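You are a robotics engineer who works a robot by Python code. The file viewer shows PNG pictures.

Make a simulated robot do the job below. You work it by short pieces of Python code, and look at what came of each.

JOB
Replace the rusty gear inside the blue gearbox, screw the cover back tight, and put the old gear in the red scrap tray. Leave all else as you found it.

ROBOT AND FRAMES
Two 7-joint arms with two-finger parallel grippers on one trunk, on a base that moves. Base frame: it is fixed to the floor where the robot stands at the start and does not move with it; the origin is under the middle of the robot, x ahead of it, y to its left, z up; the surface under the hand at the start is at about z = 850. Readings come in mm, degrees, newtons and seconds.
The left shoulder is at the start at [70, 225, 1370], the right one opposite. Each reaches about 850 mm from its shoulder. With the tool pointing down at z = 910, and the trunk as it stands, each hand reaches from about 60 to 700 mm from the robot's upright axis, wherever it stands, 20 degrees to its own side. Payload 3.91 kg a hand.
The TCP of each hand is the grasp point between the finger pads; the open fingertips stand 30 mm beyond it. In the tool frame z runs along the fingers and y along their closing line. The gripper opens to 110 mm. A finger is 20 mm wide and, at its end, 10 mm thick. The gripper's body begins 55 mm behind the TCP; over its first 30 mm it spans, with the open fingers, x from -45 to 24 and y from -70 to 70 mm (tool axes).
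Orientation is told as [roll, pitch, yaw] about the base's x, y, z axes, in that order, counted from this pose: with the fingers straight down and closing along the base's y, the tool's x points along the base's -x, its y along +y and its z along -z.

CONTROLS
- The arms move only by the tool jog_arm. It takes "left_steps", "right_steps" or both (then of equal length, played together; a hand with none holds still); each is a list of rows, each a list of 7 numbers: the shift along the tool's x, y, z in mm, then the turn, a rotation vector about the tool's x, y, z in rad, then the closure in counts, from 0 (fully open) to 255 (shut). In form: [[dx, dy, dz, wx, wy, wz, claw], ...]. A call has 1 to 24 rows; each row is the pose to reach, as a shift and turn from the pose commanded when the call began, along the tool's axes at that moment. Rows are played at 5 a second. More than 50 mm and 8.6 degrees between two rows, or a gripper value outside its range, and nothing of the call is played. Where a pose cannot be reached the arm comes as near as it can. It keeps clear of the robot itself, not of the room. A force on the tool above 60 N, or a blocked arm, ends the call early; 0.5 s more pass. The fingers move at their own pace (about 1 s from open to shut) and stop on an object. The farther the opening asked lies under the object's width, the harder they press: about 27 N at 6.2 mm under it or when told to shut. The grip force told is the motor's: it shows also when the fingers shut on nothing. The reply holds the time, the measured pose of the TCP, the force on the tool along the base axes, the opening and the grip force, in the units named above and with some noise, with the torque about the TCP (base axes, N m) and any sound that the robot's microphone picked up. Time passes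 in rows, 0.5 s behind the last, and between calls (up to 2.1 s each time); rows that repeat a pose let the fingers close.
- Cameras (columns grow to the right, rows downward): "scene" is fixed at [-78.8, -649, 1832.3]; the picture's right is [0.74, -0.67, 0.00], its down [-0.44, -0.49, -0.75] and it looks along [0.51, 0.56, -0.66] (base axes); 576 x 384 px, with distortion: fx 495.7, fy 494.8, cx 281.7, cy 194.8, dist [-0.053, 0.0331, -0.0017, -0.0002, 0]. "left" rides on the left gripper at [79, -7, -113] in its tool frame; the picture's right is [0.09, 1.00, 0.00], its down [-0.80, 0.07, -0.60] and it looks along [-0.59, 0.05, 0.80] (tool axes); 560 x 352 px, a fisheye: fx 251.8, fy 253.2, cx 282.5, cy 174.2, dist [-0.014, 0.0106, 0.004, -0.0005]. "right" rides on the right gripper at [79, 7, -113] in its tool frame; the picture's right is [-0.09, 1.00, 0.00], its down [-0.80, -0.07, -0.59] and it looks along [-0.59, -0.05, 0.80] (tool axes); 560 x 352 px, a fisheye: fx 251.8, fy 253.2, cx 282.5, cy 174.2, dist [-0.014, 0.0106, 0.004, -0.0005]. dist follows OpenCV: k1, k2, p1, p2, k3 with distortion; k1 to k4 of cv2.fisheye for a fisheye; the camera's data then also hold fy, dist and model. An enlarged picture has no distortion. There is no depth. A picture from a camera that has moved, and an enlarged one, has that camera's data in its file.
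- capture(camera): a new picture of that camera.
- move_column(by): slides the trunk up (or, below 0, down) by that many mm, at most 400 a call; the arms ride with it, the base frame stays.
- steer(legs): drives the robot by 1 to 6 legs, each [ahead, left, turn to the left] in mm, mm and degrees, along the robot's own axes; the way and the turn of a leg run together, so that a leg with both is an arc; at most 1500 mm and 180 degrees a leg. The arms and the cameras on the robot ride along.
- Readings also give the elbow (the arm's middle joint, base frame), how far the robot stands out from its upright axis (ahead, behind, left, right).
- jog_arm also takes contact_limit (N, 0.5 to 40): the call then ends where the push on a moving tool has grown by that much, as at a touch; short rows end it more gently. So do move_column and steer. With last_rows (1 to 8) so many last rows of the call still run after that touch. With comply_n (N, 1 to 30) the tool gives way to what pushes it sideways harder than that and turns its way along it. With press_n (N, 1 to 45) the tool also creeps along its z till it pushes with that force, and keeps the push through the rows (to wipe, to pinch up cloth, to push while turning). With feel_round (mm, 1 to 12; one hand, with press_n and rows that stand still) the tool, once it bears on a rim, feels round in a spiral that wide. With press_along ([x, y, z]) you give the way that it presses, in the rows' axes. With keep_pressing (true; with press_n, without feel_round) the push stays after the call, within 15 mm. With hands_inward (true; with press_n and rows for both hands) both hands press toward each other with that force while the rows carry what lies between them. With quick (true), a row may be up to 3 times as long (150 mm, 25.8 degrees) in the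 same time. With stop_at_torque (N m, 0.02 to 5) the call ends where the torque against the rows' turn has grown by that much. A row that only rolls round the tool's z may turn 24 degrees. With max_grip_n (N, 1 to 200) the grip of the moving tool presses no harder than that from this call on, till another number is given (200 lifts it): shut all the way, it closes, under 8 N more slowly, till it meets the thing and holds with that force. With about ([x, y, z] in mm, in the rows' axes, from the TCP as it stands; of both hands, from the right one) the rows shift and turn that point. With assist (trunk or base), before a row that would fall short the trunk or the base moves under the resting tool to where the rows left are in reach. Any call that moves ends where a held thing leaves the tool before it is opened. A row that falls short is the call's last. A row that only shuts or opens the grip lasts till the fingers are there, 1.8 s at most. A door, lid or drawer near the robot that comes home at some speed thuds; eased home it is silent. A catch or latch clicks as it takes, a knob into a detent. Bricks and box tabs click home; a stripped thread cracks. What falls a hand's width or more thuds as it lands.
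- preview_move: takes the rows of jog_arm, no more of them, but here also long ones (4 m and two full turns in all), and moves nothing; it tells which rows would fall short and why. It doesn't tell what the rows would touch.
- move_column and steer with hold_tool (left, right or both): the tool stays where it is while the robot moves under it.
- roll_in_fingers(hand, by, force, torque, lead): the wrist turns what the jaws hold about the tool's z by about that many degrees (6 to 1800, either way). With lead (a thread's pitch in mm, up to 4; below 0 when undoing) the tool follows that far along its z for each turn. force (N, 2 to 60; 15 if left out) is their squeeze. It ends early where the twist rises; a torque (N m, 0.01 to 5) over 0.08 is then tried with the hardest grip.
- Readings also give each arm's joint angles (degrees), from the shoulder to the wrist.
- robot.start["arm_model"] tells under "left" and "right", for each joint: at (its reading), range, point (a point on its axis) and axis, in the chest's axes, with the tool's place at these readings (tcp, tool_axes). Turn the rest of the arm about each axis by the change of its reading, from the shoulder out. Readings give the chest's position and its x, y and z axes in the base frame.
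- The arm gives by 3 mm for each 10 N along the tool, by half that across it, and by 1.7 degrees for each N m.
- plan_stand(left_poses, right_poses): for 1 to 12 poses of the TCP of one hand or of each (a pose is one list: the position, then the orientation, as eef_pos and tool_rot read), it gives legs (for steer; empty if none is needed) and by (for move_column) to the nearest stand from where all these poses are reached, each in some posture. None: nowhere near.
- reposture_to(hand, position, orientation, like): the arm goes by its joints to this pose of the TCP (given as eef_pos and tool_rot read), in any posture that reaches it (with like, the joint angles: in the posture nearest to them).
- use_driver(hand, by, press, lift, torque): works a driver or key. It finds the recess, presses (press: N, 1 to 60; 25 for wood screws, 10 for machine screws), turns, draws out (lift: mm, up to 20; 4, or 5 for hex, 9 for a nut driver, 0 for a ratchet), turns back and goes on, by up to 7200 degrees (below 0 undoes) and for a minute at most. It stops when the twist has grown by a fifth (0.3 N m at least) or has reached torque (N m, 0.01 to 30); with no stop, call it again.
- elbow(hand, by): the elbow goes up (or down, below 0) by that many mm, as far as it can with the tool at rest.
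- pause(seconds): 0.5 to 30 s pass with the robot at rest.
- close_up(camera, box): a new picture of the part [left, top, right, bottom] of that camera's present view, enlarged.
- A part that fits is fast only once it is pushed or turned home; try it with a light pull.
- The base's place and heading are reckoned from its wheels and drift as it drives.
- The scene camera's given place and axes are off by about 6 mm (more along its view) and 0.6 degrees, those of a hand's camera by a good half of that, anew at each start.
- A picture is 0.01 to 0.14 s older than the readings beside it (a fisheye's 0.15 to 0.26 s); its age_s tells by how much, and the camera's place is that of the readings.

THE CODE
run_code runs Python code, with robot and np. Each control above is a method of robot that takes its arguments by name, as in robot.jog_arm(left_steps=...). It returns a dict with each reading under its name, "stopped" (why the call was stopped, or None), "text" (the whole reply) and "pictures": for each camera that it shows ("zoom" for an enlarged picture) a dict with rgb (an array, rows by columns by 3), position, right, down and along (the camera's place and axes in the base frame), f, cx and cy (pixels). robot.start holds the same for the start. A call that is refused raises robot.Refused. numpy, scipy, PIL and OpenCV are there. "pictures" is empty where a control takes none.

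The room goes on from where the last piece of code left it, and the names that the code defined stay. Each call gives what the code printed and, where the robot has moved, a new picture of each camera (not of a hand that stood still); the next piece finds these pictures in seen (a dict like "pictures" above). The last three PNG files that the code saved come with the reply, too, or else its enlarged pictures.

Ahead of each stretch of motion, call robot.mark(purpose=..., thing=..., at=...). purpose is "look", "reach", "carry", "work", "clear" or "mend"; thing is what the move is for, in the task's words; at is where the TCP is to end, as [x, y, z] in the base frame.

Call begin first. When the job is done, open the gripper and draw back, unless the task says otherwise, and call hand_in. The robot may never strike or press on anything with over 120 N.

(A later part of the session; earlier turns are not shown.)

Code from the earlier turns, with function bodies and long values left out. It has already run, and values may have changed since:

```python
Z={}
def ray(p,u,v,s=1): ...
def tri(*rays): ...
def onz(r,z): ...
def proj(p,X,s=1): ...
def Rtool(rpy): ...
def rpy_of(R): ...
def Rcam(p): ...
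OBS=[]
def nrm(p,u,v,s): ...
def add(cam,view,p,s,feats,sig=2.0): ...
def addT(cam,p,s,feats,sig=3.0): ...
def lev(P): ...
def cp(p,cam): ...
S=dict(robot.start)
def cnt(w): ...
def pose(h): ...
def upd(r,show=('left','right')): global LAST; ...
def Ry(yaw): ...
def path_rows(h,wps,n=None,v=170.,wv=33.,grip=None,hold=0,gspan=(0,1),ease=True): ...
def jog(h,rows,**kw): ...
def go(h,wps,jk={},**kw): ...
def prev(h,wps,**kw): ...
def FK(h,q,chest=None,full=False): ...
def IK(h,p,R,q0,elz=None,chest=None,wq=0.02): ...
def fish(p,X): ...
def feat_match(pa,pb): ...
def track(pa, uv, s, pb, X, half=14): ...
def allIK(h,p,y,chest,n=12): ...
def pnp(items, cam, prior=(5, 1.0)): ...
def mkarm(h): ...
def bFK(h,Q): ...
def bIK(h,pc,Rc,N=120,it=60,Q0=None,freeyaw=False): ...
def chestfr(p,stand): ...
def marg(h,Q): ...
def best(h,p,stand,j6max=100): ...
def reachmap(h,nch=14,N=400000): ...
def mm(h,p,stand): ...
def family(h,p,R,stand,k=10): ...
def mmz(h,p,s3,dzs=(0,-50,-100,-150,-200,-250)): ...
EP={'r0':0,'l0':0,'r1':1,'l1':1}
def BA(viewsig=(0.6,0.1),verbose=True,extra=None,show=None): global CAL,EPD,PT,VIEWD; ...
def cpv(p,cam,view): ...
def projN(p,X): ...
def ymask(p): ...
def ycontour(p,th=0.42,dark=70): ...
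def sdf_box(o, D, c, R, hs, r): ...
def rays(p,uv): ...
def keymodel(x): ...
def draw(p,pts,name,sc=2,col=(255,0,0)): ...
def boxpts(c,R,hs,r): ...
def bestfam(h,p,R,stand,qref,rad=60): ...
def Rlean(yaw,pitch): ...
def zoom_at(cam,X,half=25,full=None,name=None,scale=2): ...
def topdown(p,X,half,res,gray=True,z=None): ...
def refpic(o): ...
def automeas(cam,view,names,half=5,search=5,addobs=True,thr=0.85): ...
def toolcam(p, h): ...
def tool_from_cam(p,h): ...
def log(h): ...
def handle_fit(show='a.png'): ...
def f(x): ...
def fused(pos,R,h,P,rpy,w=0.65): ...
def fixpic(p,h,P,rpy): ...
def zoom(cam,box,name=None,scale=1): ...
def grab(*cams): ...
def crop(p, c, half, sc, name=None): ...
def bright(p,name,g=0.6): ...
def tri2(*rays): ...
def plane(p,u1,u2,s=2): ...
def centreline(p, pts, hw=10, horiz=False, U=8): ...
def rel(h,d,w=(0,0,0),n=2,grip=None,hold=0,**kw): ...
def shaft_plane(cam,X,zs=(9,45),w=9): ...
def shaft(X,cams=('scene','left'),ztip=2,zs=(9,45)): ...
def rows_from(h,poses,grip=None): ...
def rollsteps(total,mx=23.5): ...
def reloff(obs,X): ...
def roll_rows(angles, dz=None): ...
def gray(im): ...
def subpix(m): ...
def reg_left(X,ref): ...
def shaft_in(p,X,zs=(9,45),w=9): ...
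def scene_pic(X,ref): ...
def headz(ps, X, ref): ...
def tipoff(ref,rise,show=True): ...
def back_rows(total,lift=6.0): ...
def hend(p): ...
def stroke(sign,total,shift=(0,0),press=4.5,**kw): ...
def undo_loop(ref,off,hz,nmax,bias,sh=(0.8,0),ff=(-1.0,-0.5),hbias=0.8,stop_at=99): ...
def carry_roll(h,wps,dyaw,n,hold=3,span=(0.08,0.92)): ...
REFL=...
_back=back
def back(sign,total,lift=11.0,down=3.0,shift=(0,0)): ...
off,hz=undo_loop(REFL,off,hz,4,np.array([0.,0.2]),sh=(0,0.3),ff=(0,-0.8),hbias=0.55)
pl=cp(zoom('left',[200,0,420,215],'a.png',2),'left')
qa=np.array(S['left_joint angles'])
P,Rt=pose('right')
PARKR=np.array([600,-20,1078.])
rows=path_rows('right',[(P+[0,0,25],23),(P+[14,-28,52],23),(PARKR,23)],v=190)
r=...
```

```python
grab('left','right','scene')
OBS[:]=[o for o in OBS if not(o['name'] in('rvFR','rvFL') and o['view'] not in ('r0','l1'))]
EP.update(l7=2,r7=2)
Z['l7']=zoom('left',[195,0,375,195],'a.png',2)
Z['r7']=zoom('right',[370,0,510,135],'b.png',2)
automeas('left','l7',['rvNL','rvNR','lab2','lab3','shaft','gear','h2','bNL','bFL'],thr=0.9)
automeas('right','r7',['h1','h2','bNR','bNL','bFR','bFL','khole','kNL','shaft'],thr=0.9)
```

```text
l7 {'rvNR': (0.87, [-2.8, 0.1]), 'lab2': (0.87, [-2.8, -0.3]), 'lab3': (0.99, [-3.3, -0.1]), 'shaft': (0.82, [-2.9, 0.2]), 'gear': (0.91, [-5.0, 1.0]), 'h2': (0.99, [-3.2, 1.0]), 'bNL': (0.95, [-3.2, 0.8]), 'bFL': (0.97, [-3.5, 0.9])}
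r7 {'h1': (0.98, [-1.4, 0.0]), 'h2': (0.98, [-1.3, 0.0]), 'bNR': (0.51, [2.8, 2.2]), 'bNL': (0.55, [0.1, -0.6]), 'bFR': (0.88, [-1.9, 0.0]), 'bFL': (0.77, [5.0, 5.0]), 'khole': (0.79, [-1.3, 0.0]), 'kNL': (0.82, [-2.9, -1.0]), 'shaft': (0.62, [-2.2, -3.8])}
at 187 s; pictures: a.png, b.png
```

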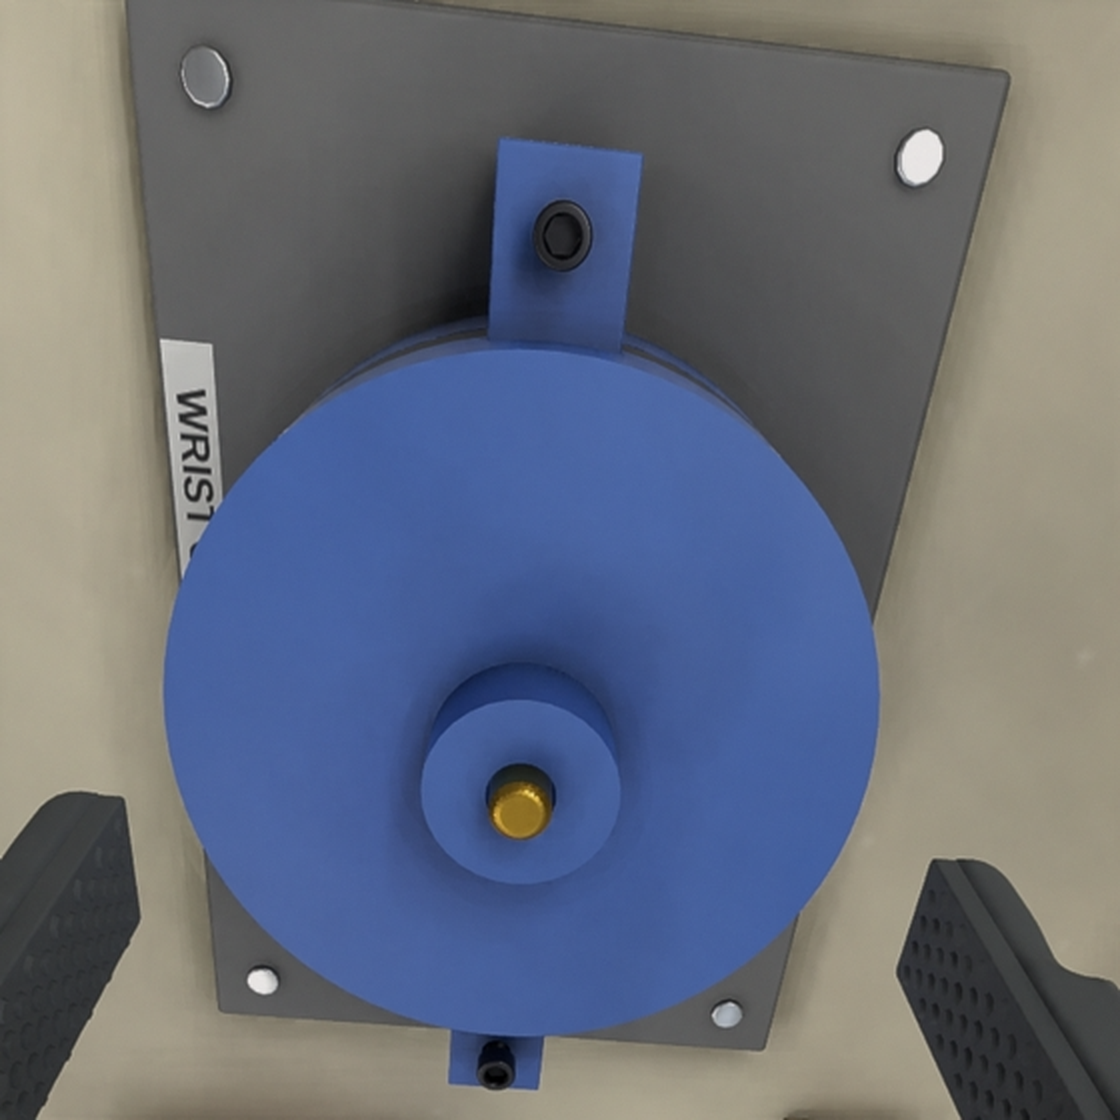

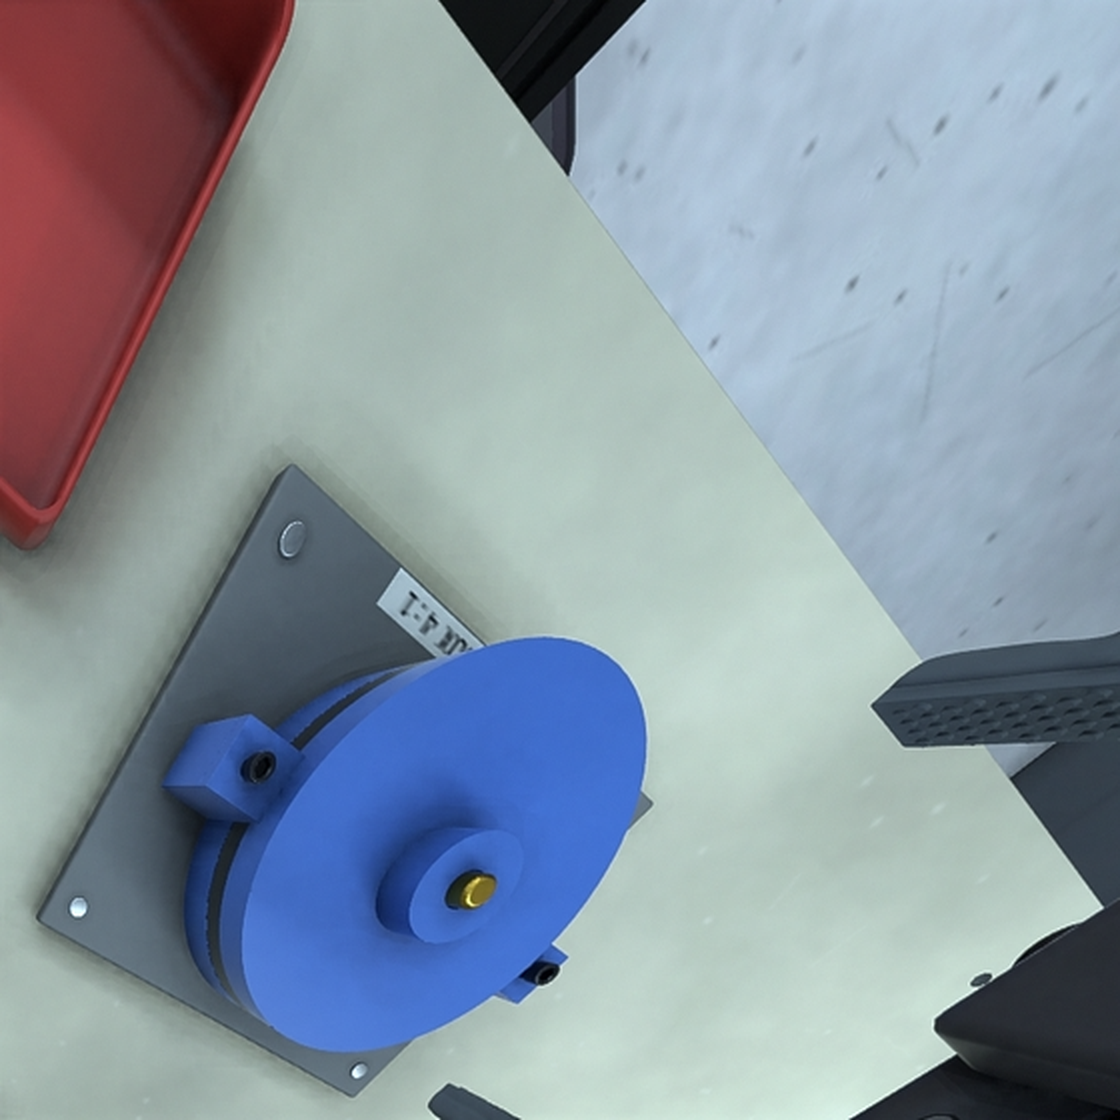

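```python
OBS[:]=[o for o in OBS if not(o['view']=='l7' and o['name']=='gear')]
add('left','l7',Z['l7'],2,dict(rvNL=(205,77),rvFL=(920,157),rvNR=(263,980),rvFR=(727,1013),earL_n=(499,138),earL_f=(642,154),earR_n=(448,1084),earR_f=(540,1089),shaft=(520,815),lab2=(161,339)),1.5)
add('right','r7',Z['r7'],2,dict(rvNR=(293,539),rvFR=(78,907),rvFL=(360,1071),lab1=(402,568),lab4=(377,603),shaft=(478,890),earR_n=(249,714),earR_f=(207,786),earL_n=(568,958),earL_f=(519,1003)),1.5)
automeas('left','l7',['gear'],search=9,thr=0.9)
BA(viewsig=(0.7,0.1),extra=lev,show=['shaft','screwL','screwR','gear','rvNL','rvFR','rvFL','rvNR','khole','earL_n','earL_f','earR_n','earR_f'])
```

```text
l7 {'gear': (0.91, [-5.1, 1.0])}
cost 41.3 n 226
scene [ 1.47 -0.74  2.63  0.25  0.19 -0.21] [3.03 3.01 2.27 0.13 0.13 0.08]
left [ 1.14 -1.48 -3.12  0.44  0.27  0.2 ] [0.18 0.35 0.9  0.08 0.06 0.05]
right [ 3.05  1.5   0.68 -0.21  0.18 -0.06] [0.28 0.37 0.89 0.1  0.09 0.06]
tool [  9.71  30.02  55.62  22.53 -63.02  25.5   46.46  23.15   6.72 -87.01]
epochs [[-0.25 -0.94 -0.04]
 [-0.09 -0.37 -0.02]]
l0 [-0.05 -0.53  0.11  0.02 -0.05  0.02]
l1 [ 0.39  0.2  -0.61  0.02  0.04  0.06]
l4 [-0.89  0.3   0.    0.02  0.05 -0.01]
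l7 [ 1.39 -0.3   0.54  0.   -0.1  -0.01]
r0 [ 0.04  0.5  -0.46  0.05  0.01 -0.02]
r1 [-0.39 -0.2   0.18  0.01  0.02  0.03]
r4 [-0.46 -0.02 -0.1  -0.01  0.03  0.01]
r7 [ 0.19  0.05  0.3   0.04 -0.03 -0.02]
earL_f [512.4 268.4 910.7] [0.6 0.5 0.9]
earL_n [489.1 271.4 910.7] [0.6 0.5 0.9]
earR_f [486.9  71.  910.7] [0.6 0.5 0.9]
earR_n [463.5  73.6 910.7] [0.6 0.5 0.9]
gear [780.2 181.3 876.6] [0.8 0.6 1.1]
khole [ 566.4 -151.9  899. ] [0.7 0.6 1. ]
rvFL [570.7 266.1 862.3] [0.7 0.5 0.9]
rvFR [543.4  58.1 862.3] [0.7 0.5 0.9]
rvNL [431.9 284.1 862.3] [0.7 0.5 0.9]
rvNR [404.7  76.  862.3] [0.7 0.6 0.9]
screwL [499.4 258.  916.7] [0.6 0.5 0.9]
screwR [476.7  83.4 916.7] [0.7 0.6 0.9]
shaft [487.7 170.5 952. ] [0.6 0.5 0.9]
[('l0', 'kNL', array([2.1, 1.7])), ('Tright', 'ff_p', array([-0.1, -2.3]))]
at 187 s; pictures: 367_zoom.png
```

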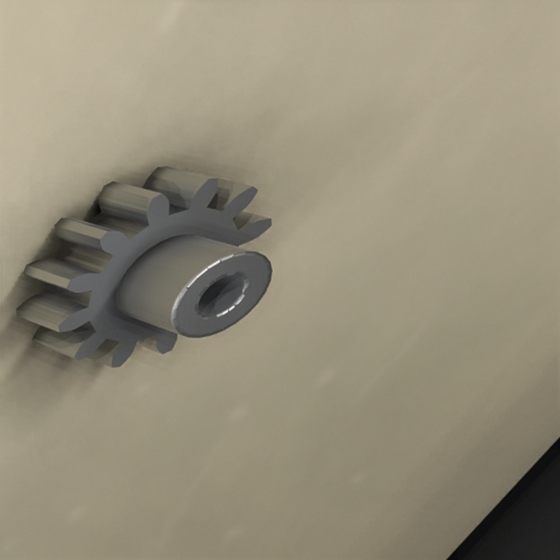

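```python
TRUE={}
def pose(h):
    if h in TRUE and TRUE[h][0]==S['clock']: return TRUE[h][1].copy(),TRUE[h][2].copy()
    return np.array(S[h+'_eef_pos'],float),Rtool(S[h+'_tool_rot'])
def set_true(h,pic,view):
    q=cpv(pic,h,view); t=toolcam(pic,h); Rt=Rcam(q)@Rcam(t).T; P=q['position']-Rt@t['position']
    TRUE[h]=(S['clock'],P,Rt); print(h,'true',P.round(2),rpy_of(Rt).round(2),'read',S[h+'_eef_pos'],S[h+'_tool_rot'])
set_true('left',Z['l7'],'l7')
CC=np.mean([PT[k] for k in('earL_n','earL_f','earR_n','earR_f')],0); print(CC)
e=(PT['earL_n']+PT['earL_f']-PT['earR_n']-PT['earR_f']); GYAW=np.degrees(np.arctan2(e[1],e[0]))-90; print(GYAW)
tg=np.array([CC[0],CC[1],958.])
rows=path_rows('left',[(tg+[0,1,35],GYAW-90),(tg,GYAW-90)],v=110,grip=cnt(54),gspan=(0,0.6),hold=3)
r=robot.preview_move(left_steps=rows); print(len(rows),r['text'])
if 'every row' in r['text']:
    robot.mark(purpose='reach',thing='gearbox cover',at=tg.round(0).tolist())
    jog('left',rows); grab('left','right','scene')
    Z['l8']=zoom('left',[190,0,380,200],'a.png',2); Z['s8']=zoom_at('scene',CC+[0,0,25],34,name='b.png')
```

```text
left true [ 490.99  184.19 1033.9 ] [ -0.29   0.01 -97.3 ] read [489.9, 185.0, 1033.8] [-0.4, 0.0, -97.3]
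[487.99267673 171.11834811 910.69063701]
-7.38192587248173
9 every row is in reach
t 188.9 stopped None
  left [485.4, 171.2, 959.1] [0.1, 0.0, -97.2] F [-0.6, -0.4, -0.4] T [0.02, 0.01, 0.01] w 53.6 g 0.1 q [93.3, 14.0, -124.1, 101.5, -56.7, -3.5, 84.9]
   left_mean force [0.1, -0.35, -0.07]
   right_mean force [-0.07, 0.13, -0.23]
   left joints allow a turn about the tool's z of [270.0, -100.0]
   stops so far 1
at 189 s; pictures: scene, left, a.png, b.png
```

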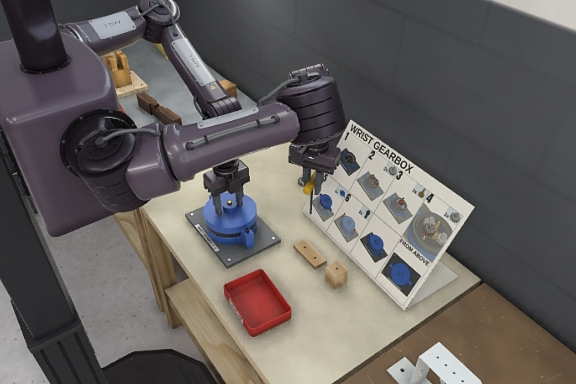

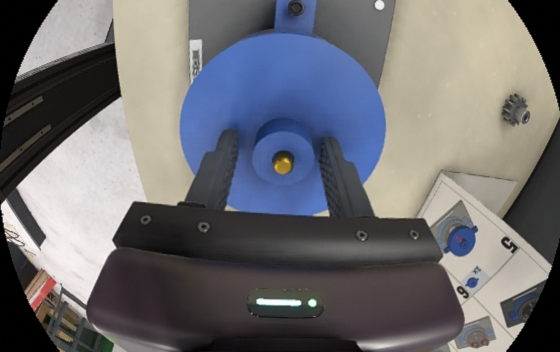

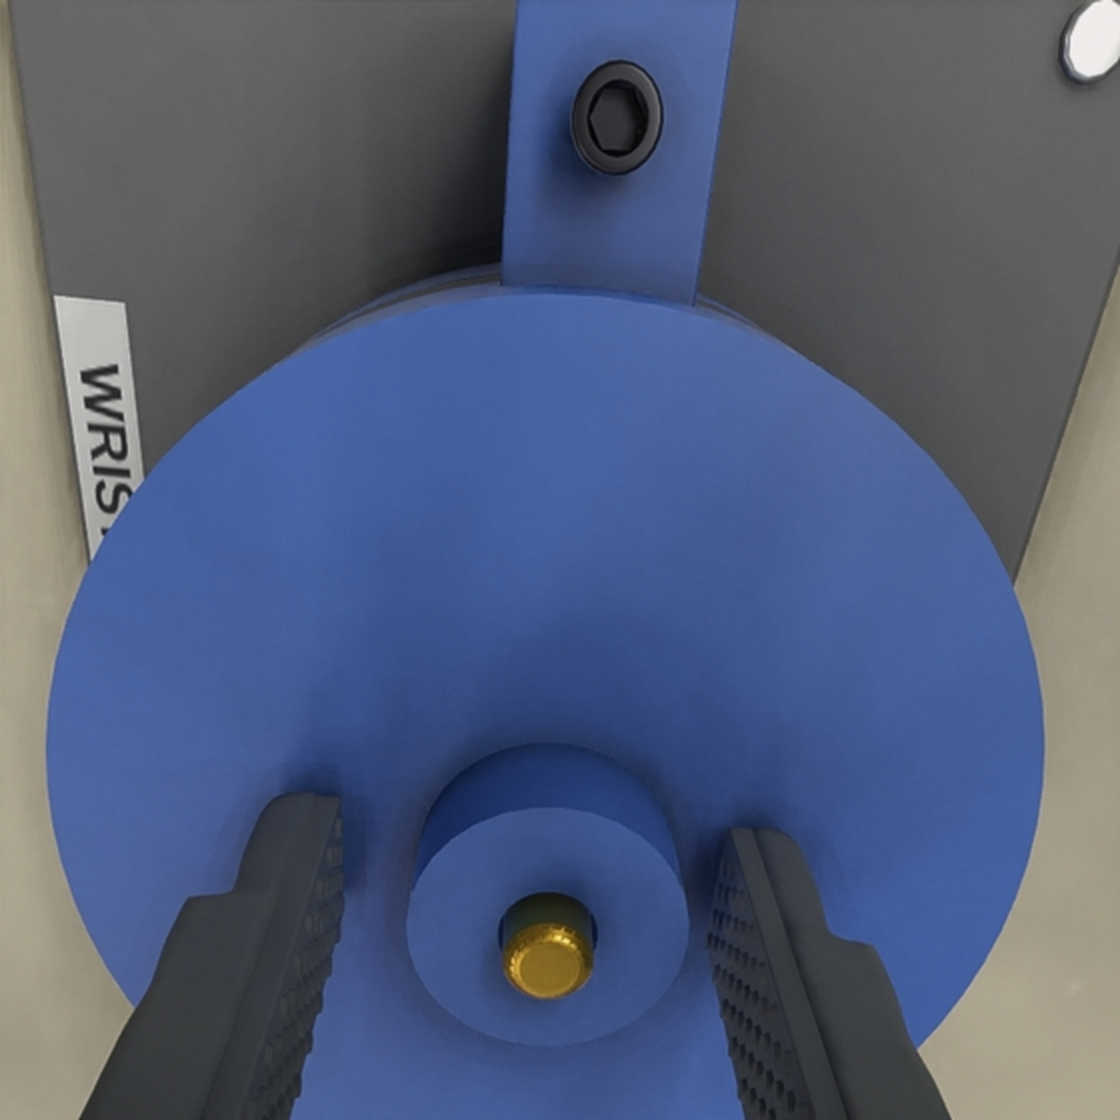

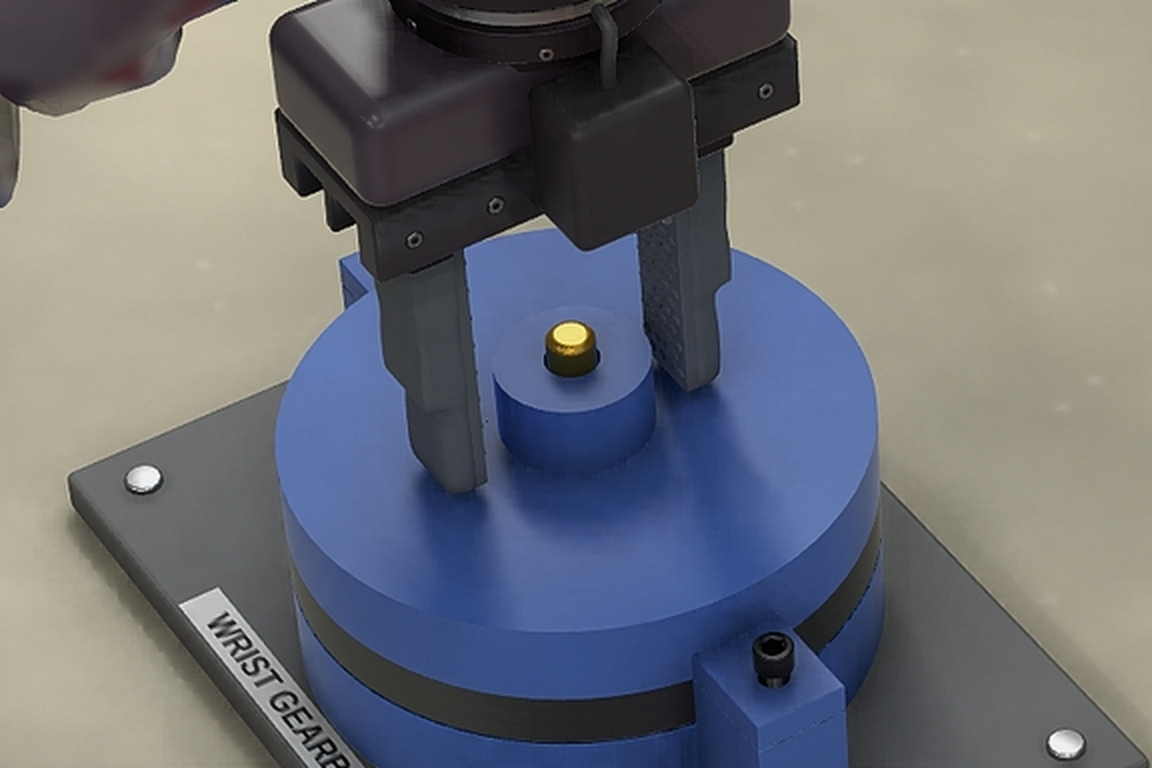

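```python
def circ(p,pts,z,s=2):
    Q=np.array([(lambda o,d:o+d*(z-o[2])/d[2])(*ray(p,u,v,s)) for u,v in pts])[:,:2]
    A=np.c_[2*Q,np.ones(len(Q))]; x=np.linalg.lstsq(A,(Q**2).sum(1),rcond=None)[0]; r=np.sqrt(x[2]+x[:2]@x[:2])
    return x[:2].round(2),round(r,2),np.abs(np.linalg.norm(Q-x[:2],axis=1)-r).max().round(2)
t8=toolcam(Z['l8'],'left')
for z in (12,13,14,15): print(z,circ(t8,[(406,925),(689,920),(550,808),(548,1046)],z),circ(t8,[(47,750),(1044,745),(560,292),(143,483),(955,1000)],z+19.5))
o,d=ray(t8,547,968,2); print('shaft',[(o+d*(z-o[2])/d[2]).round(1) for z in (6,7,8)])
l8=cp(Z['l8'],'left')
print(onz(ray(l8,547,968,2),952)-PT['shaft'],onz(ray(l8,53,296,2),PT['lab2'][2])-PT['lab2'],onz(ray(l8,125,302,2),PT['lab3'][2])-PT['lab3'])
```

```text
12 (array([0.78, 2.23]), np.float64(18.76), np.float64(0.04)) (array([1.58, 2.15]), np.float64(70.61), np.float64(0.17))
13 (array([0.13, 2.3 ]), np.float64(18.91), np.float64(0.04)) (array([1.03, 2.21]), np.float64(71.09), np.float64(0.17))
14 (array([-0.51,  2.36]), np.float64(19.06), np.float64(0.04)) (array([0.48, 2.26]), np.float64(71.58), np.float64(0.18))
15 (array([-1.15,  2.43]), np.float64(19.21), np.float64(0.04)) (array([-0.08,  2.32]), np.float64(72.06), np.float64(0.18))
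shaft [array([-0.3,  2.2,  6. ]), array([-1. ,  2.3,  7. ]), array([-1.7,  2.3,  8. ])]
[ 0.01092118 -1.00475109 -0.0426695 ] [-0.63724768 -0.63936744  0.00242246] [-0.03070908 -0.64724418 -0.02095035]
at 189 s; pictures: none, as the robot has not moved
```

```python
robot.mark(purpose='reach',thing='gearbox cover',at=[488,171,958])
g=[-0.4,2.3,0.8,0,0,0]
jog('left',[g+[cnt(46)],g+[255],g+[255],g+[255]])
grab('left','right'); Z['l9']=zoom('left',[190,0,380,200]); COVER0=(np.array(S['left_eef_pos']),list(S['left_tool_rot']),list(S['left_joint angles']))
robot.mark(purpose='carry',thing='gearbox cover',at=[520,425,908])
r=jog('left',[[0,0,-z,0,0,0,255] for z in (3,7,12,12,12)],contact_limit=12)
grab('left','right','scene')
Z['s9']=zoom_at('scene',CC+[0,0,10],38,name='a.png'); Z['r9']=zoom('right',[375,0,510,125],'b.png',2)
```

```text
t 190.2 stopped None
  left [488.3, 171.9, 958.8] [0.1, -0.1, -97.2] F [-0.1, 0.0, 1.0] T [0.06, 0.27, 0.0] w 37.8 g 26.9 q [93.2, 14.1, -124.1, 101.0, -56.4, -3.3, 84.4]
   left_mean force [-0.22, -0.19, -0.1]
   right_mean force [0.09, 0.04, -0.22]
   left joints allow a turn about the tool's z of [270.0, -100.0]
   stops so far 1
t 191.4 stopped None
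  left [489.0, 170.9, 966.9] [0.2, -0.2, -97.4] F [-2.0, -0.5, -4.5] T [0.01, 0.06, 0.03] w 37.8 g 27.3 q [94.3, 14.7, -123.3, 102.2, -57.3, -2.9, 84.8]
   left_mean force [-1.09, -0.78, -4.45]
   right_mean force [0.36, -0.13, -0.86]
   left joints allow a turn about the tool's z of [270.0, -100.0]
   stops so far 1
at 191 s; pictures: scene, left, a.png, b.png
```

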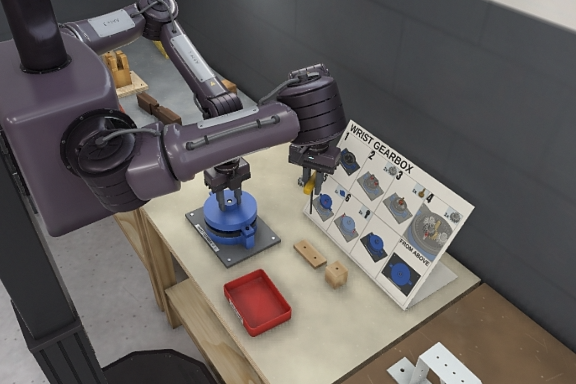

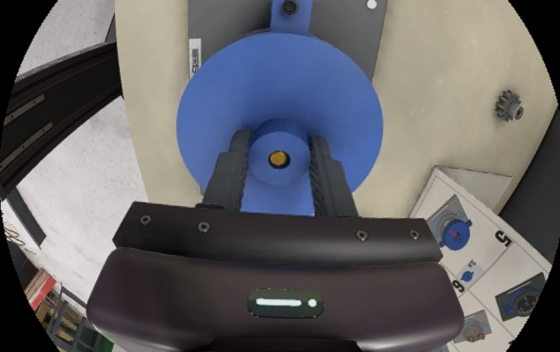

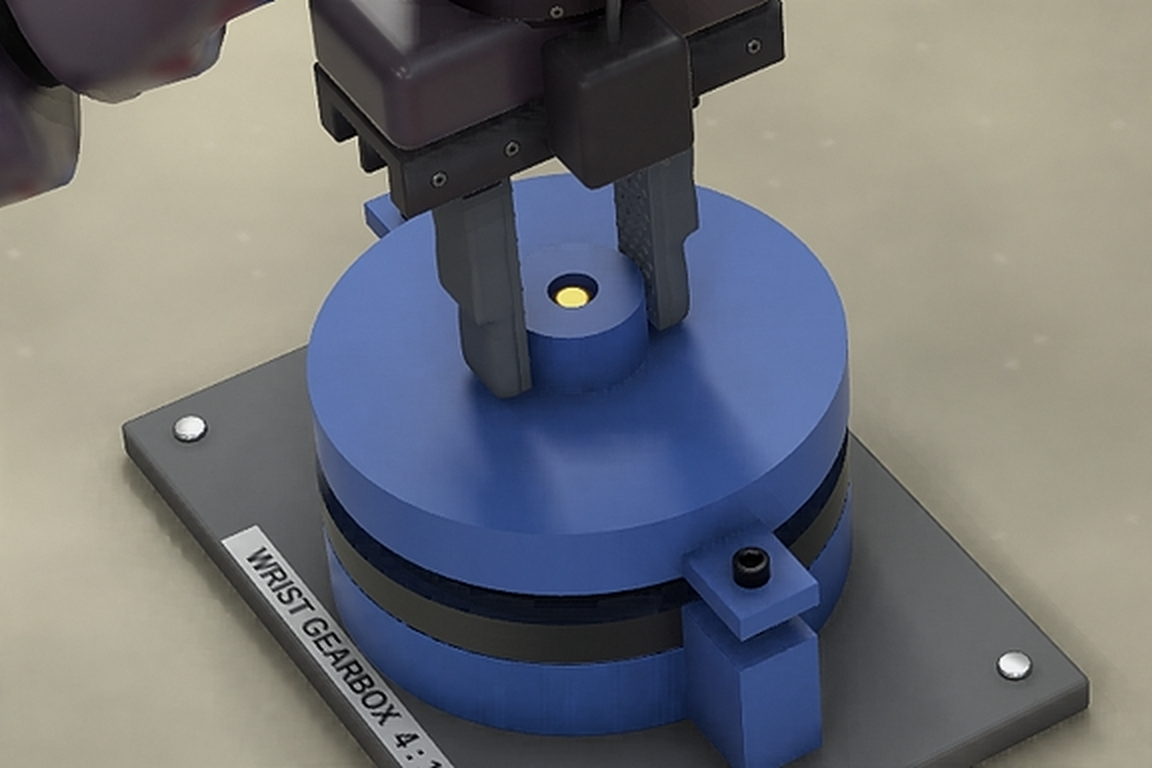

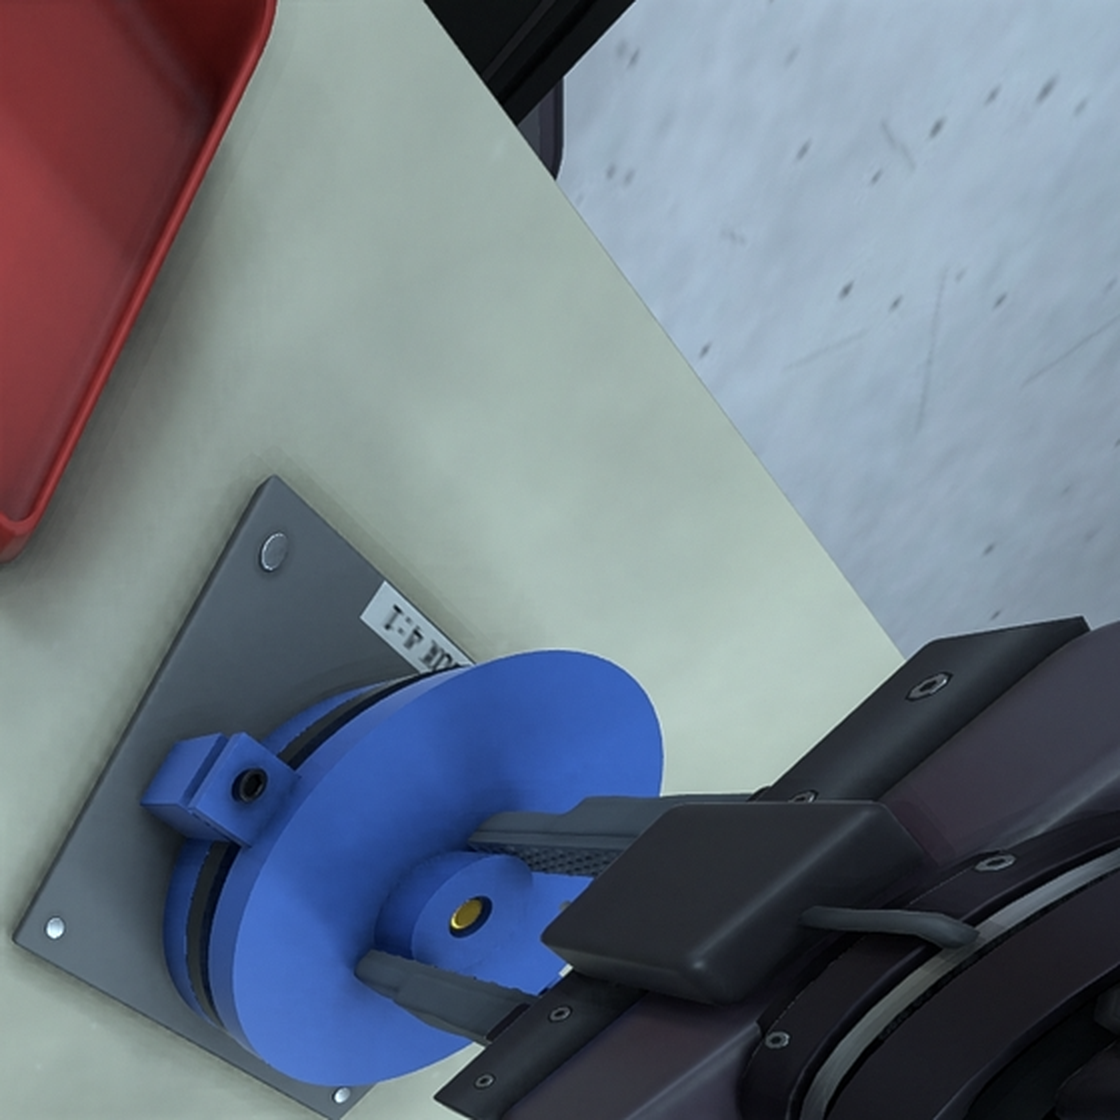

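```python
P,Rt=pose('left'); Pb=P+[-0.6,-0.3,0]; PARKC=np.array([520,425,906.])
rows=path_rows('left',[(Pb+[0,0,8],Rt),(Pb+[0,0,30],Rt)],v=45,ease=False)
rows2=path_rows('left',[(Pb+[0,0,56],Rt),(Pb+[4,35,72],Rt),(Pb+[20,170,66],Rt),(PARKC+[-1,-10,60],Rt),(PARKC+[0,0,14],Rt)],v=150)
rows2=[r_ for r_ in rows2 if r_[2]<-34 or r_[0]<-20]
rows=rows+rows2; print(np.round(rows,1)[:,:3].tolist())
r=robot.preview_move(left_steps=rows); print(len(rows),r['text'])
if 'every row' in r['text']:
    r=jog('left',rows)
    grab('left','right','scene')
    Z['s10']=zoom_at('scene',CC+[0,0,0],30,name='a.png'); Z['r10']=zoom('right',[390,5,490,115],'b.png',2)
```

```text
[[-0.4, -0.5, -7.5], [-0.4, -0.5, -15.0], [-0.5, -0.5, -22.5], [-0.5, -0.5, -30.0], [-0.5, -0.4, -38.1], [0.6, -0.4, -59.0], [29.3, -0.8, -71.7], [57.6, -1.2, -72.0], [87.2, -1.6, -71.4], [117.0, -2.0, -70.3], [145.7, -2.3, -68.7], [171.5, -2.4, -66.5], [196.9, -2.2, -56.4], [221.3, -1.8, -36.2]]
14 every row is in reach
t 195.2 stopped None
  left [516.1, 392.1, 1006.0] [0.5, 0.0, -97.4] F [0.1, 1.4, -4.3] T [-0.02, 0.0, 0.01] w 37.8 g 26.7 q [102.1, 58.2, -125.4, 115.3, -64.3, -5.1, 53.3]
   left joints allow a turn about the tool's z of [230.0, -120.0]
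   stops so far 1
at 195 s; pictures: scene, left, a.png, b.png
```

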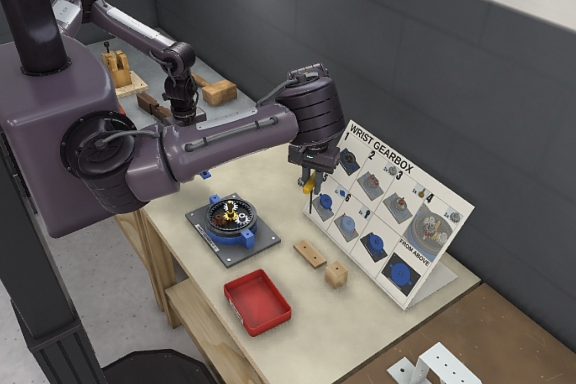

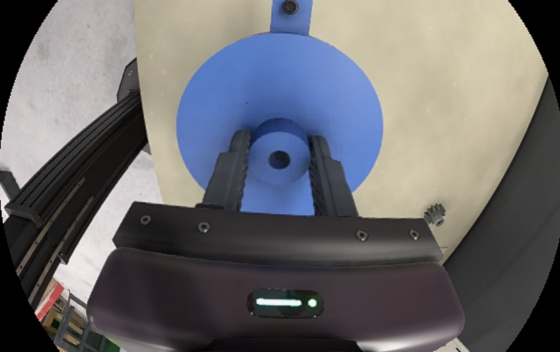

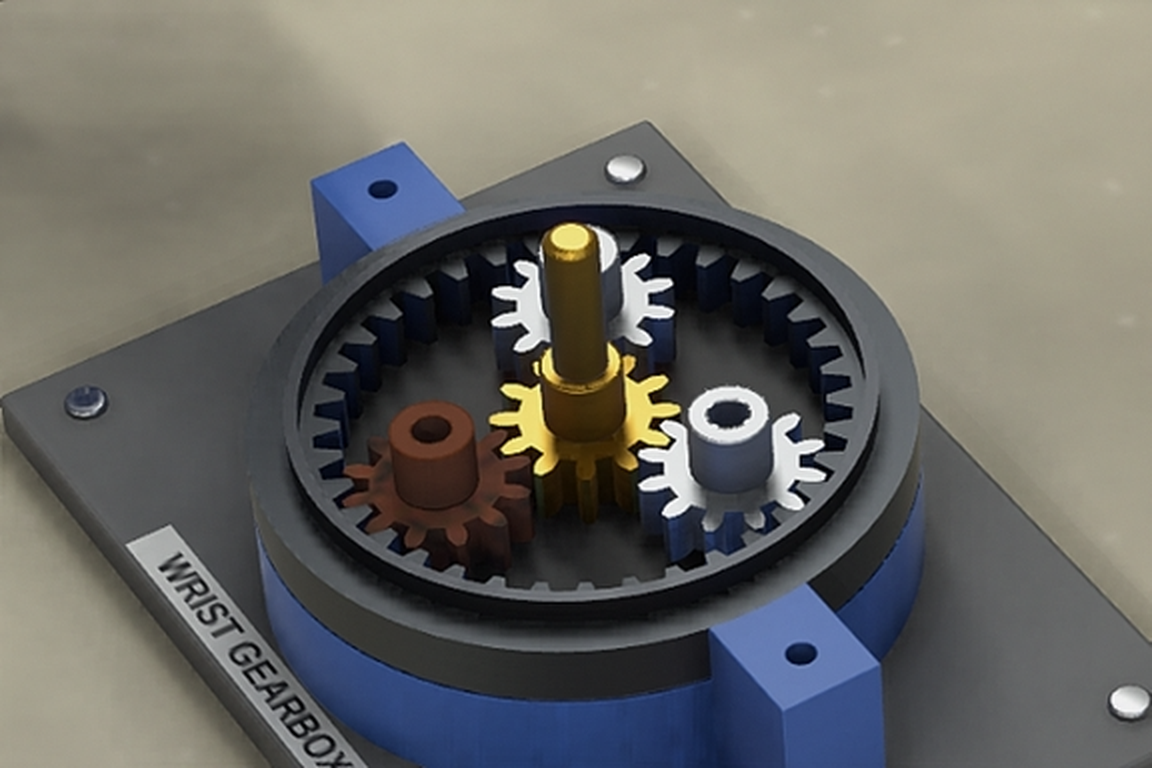

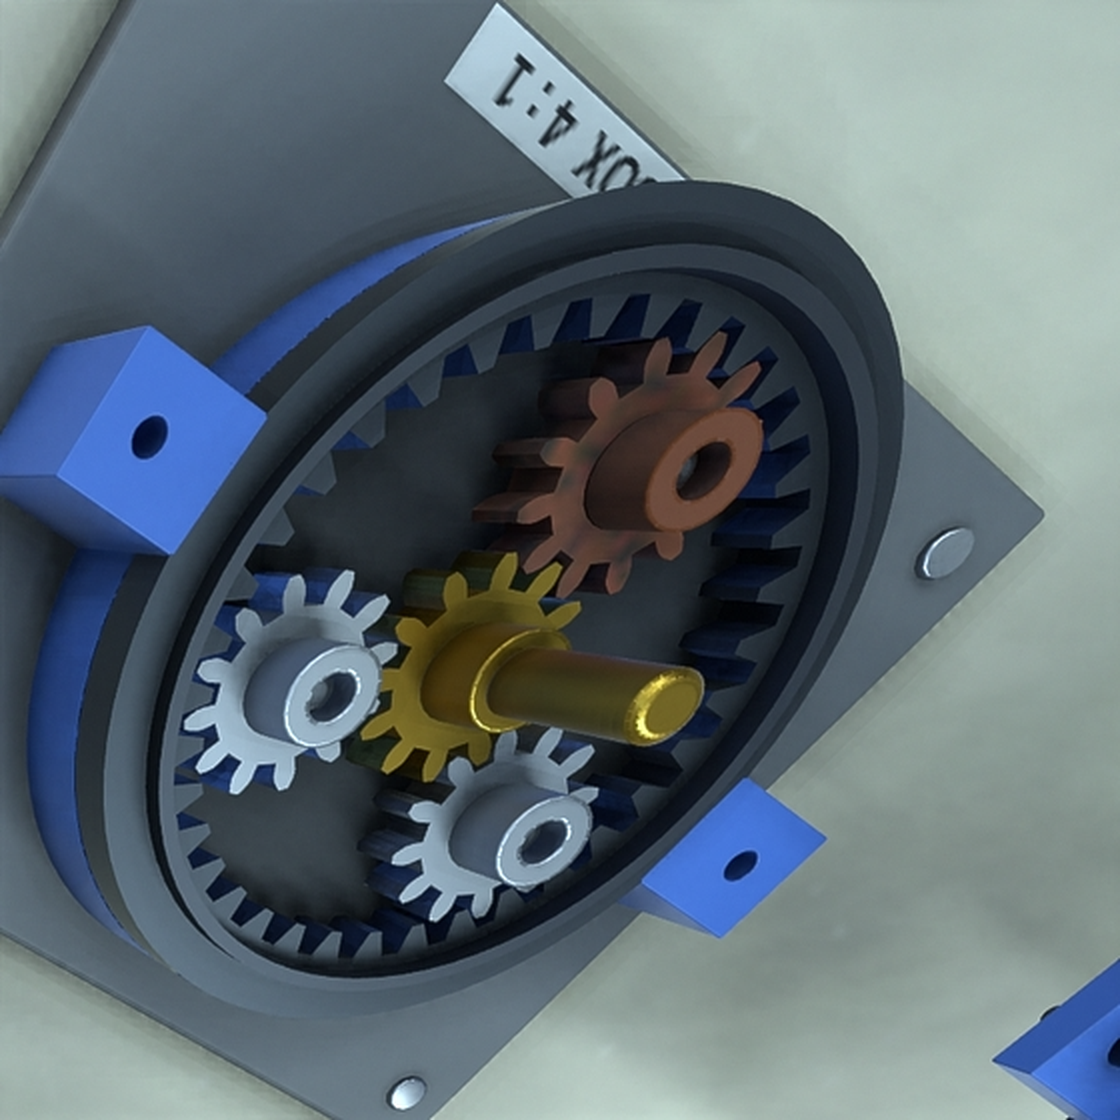

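```python
go('left',[(PARKC+[-1,-8,55],GYAW-90),(PARKC+[0,0,12],GYAW-90)],v=140)
r=jog('left',[[0,0,z,0,0,0,255] for z in (4,8,11,14,17,20)],contact_limit=5)
grab('left','right','scene')
Z['l11']=zoom('left',[190,0,380,200],'a.png',2)
```

```text
t 196.9 stopped None
  left [520.7, 425.7, 920.0] [-0.4, -0.2, -97.4] F [0.4, -0.4, -4.2] T [-0.02, 0.0, 0.0] w 37.8 g 27.0 q [86.7, 57.6, -124.7, 103.0, -53.6, -9.5, 42.0]
   left joints allow a turn about the tool's z of [220.0, -130.0]
   stops so far 1
t 198.6 stopped stopped in row 6 (left hand): the force on the tool changed by as much as was asked; the commanded pose now lies on the row's line, as far along as the tool got
  left [521.0, 424.3, 904.1] [-0.3, -0.2, -97.4] F [-0.2, 0.4, -4.0] T [-0.01, -0.09, -0.04] w 37.8 g 26.8 q [81.6, 57.5, -120.7, 100.7, -53.2, -11.0, 40.0]
   left joints allow a turn about the tool's z of [220.0, -140.0]
   stops so far 1
   stopped in row 6 (left hand) the force on the tool changed by as much as was asked; the commanded pose now lies on the row's line, as far along as the tool got
at 199 s; pictures: scene, left, a.png
```

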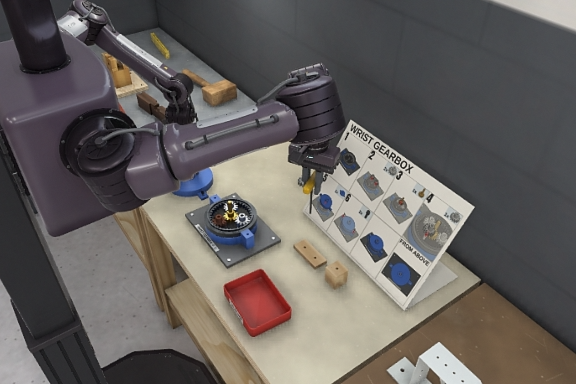

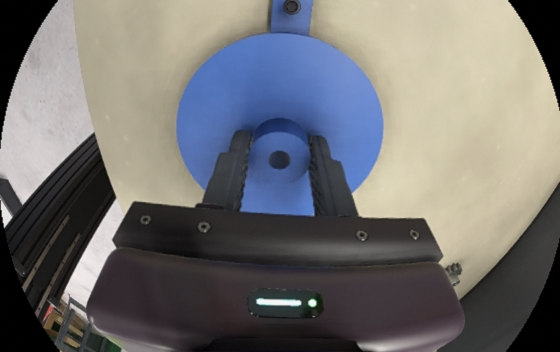

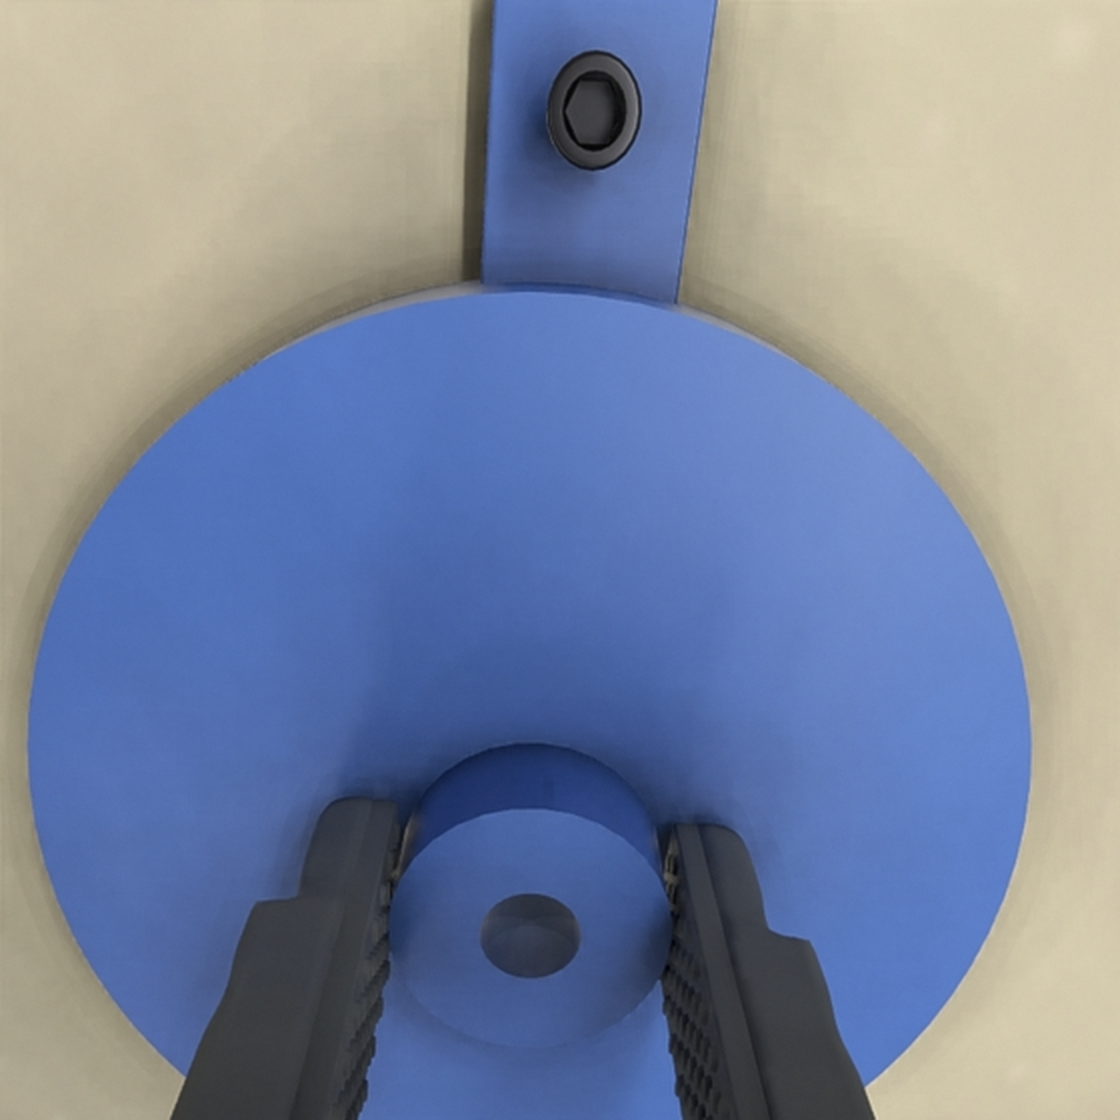

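```python
Z['r11']=zoom('right',[390,5,490,115],'b.png',2); Z['s11']=zoom_at('scene',CC+[0,0,0],24,name='a.png')
```

```text
at 199 s; pictures: b.png, a.png
```

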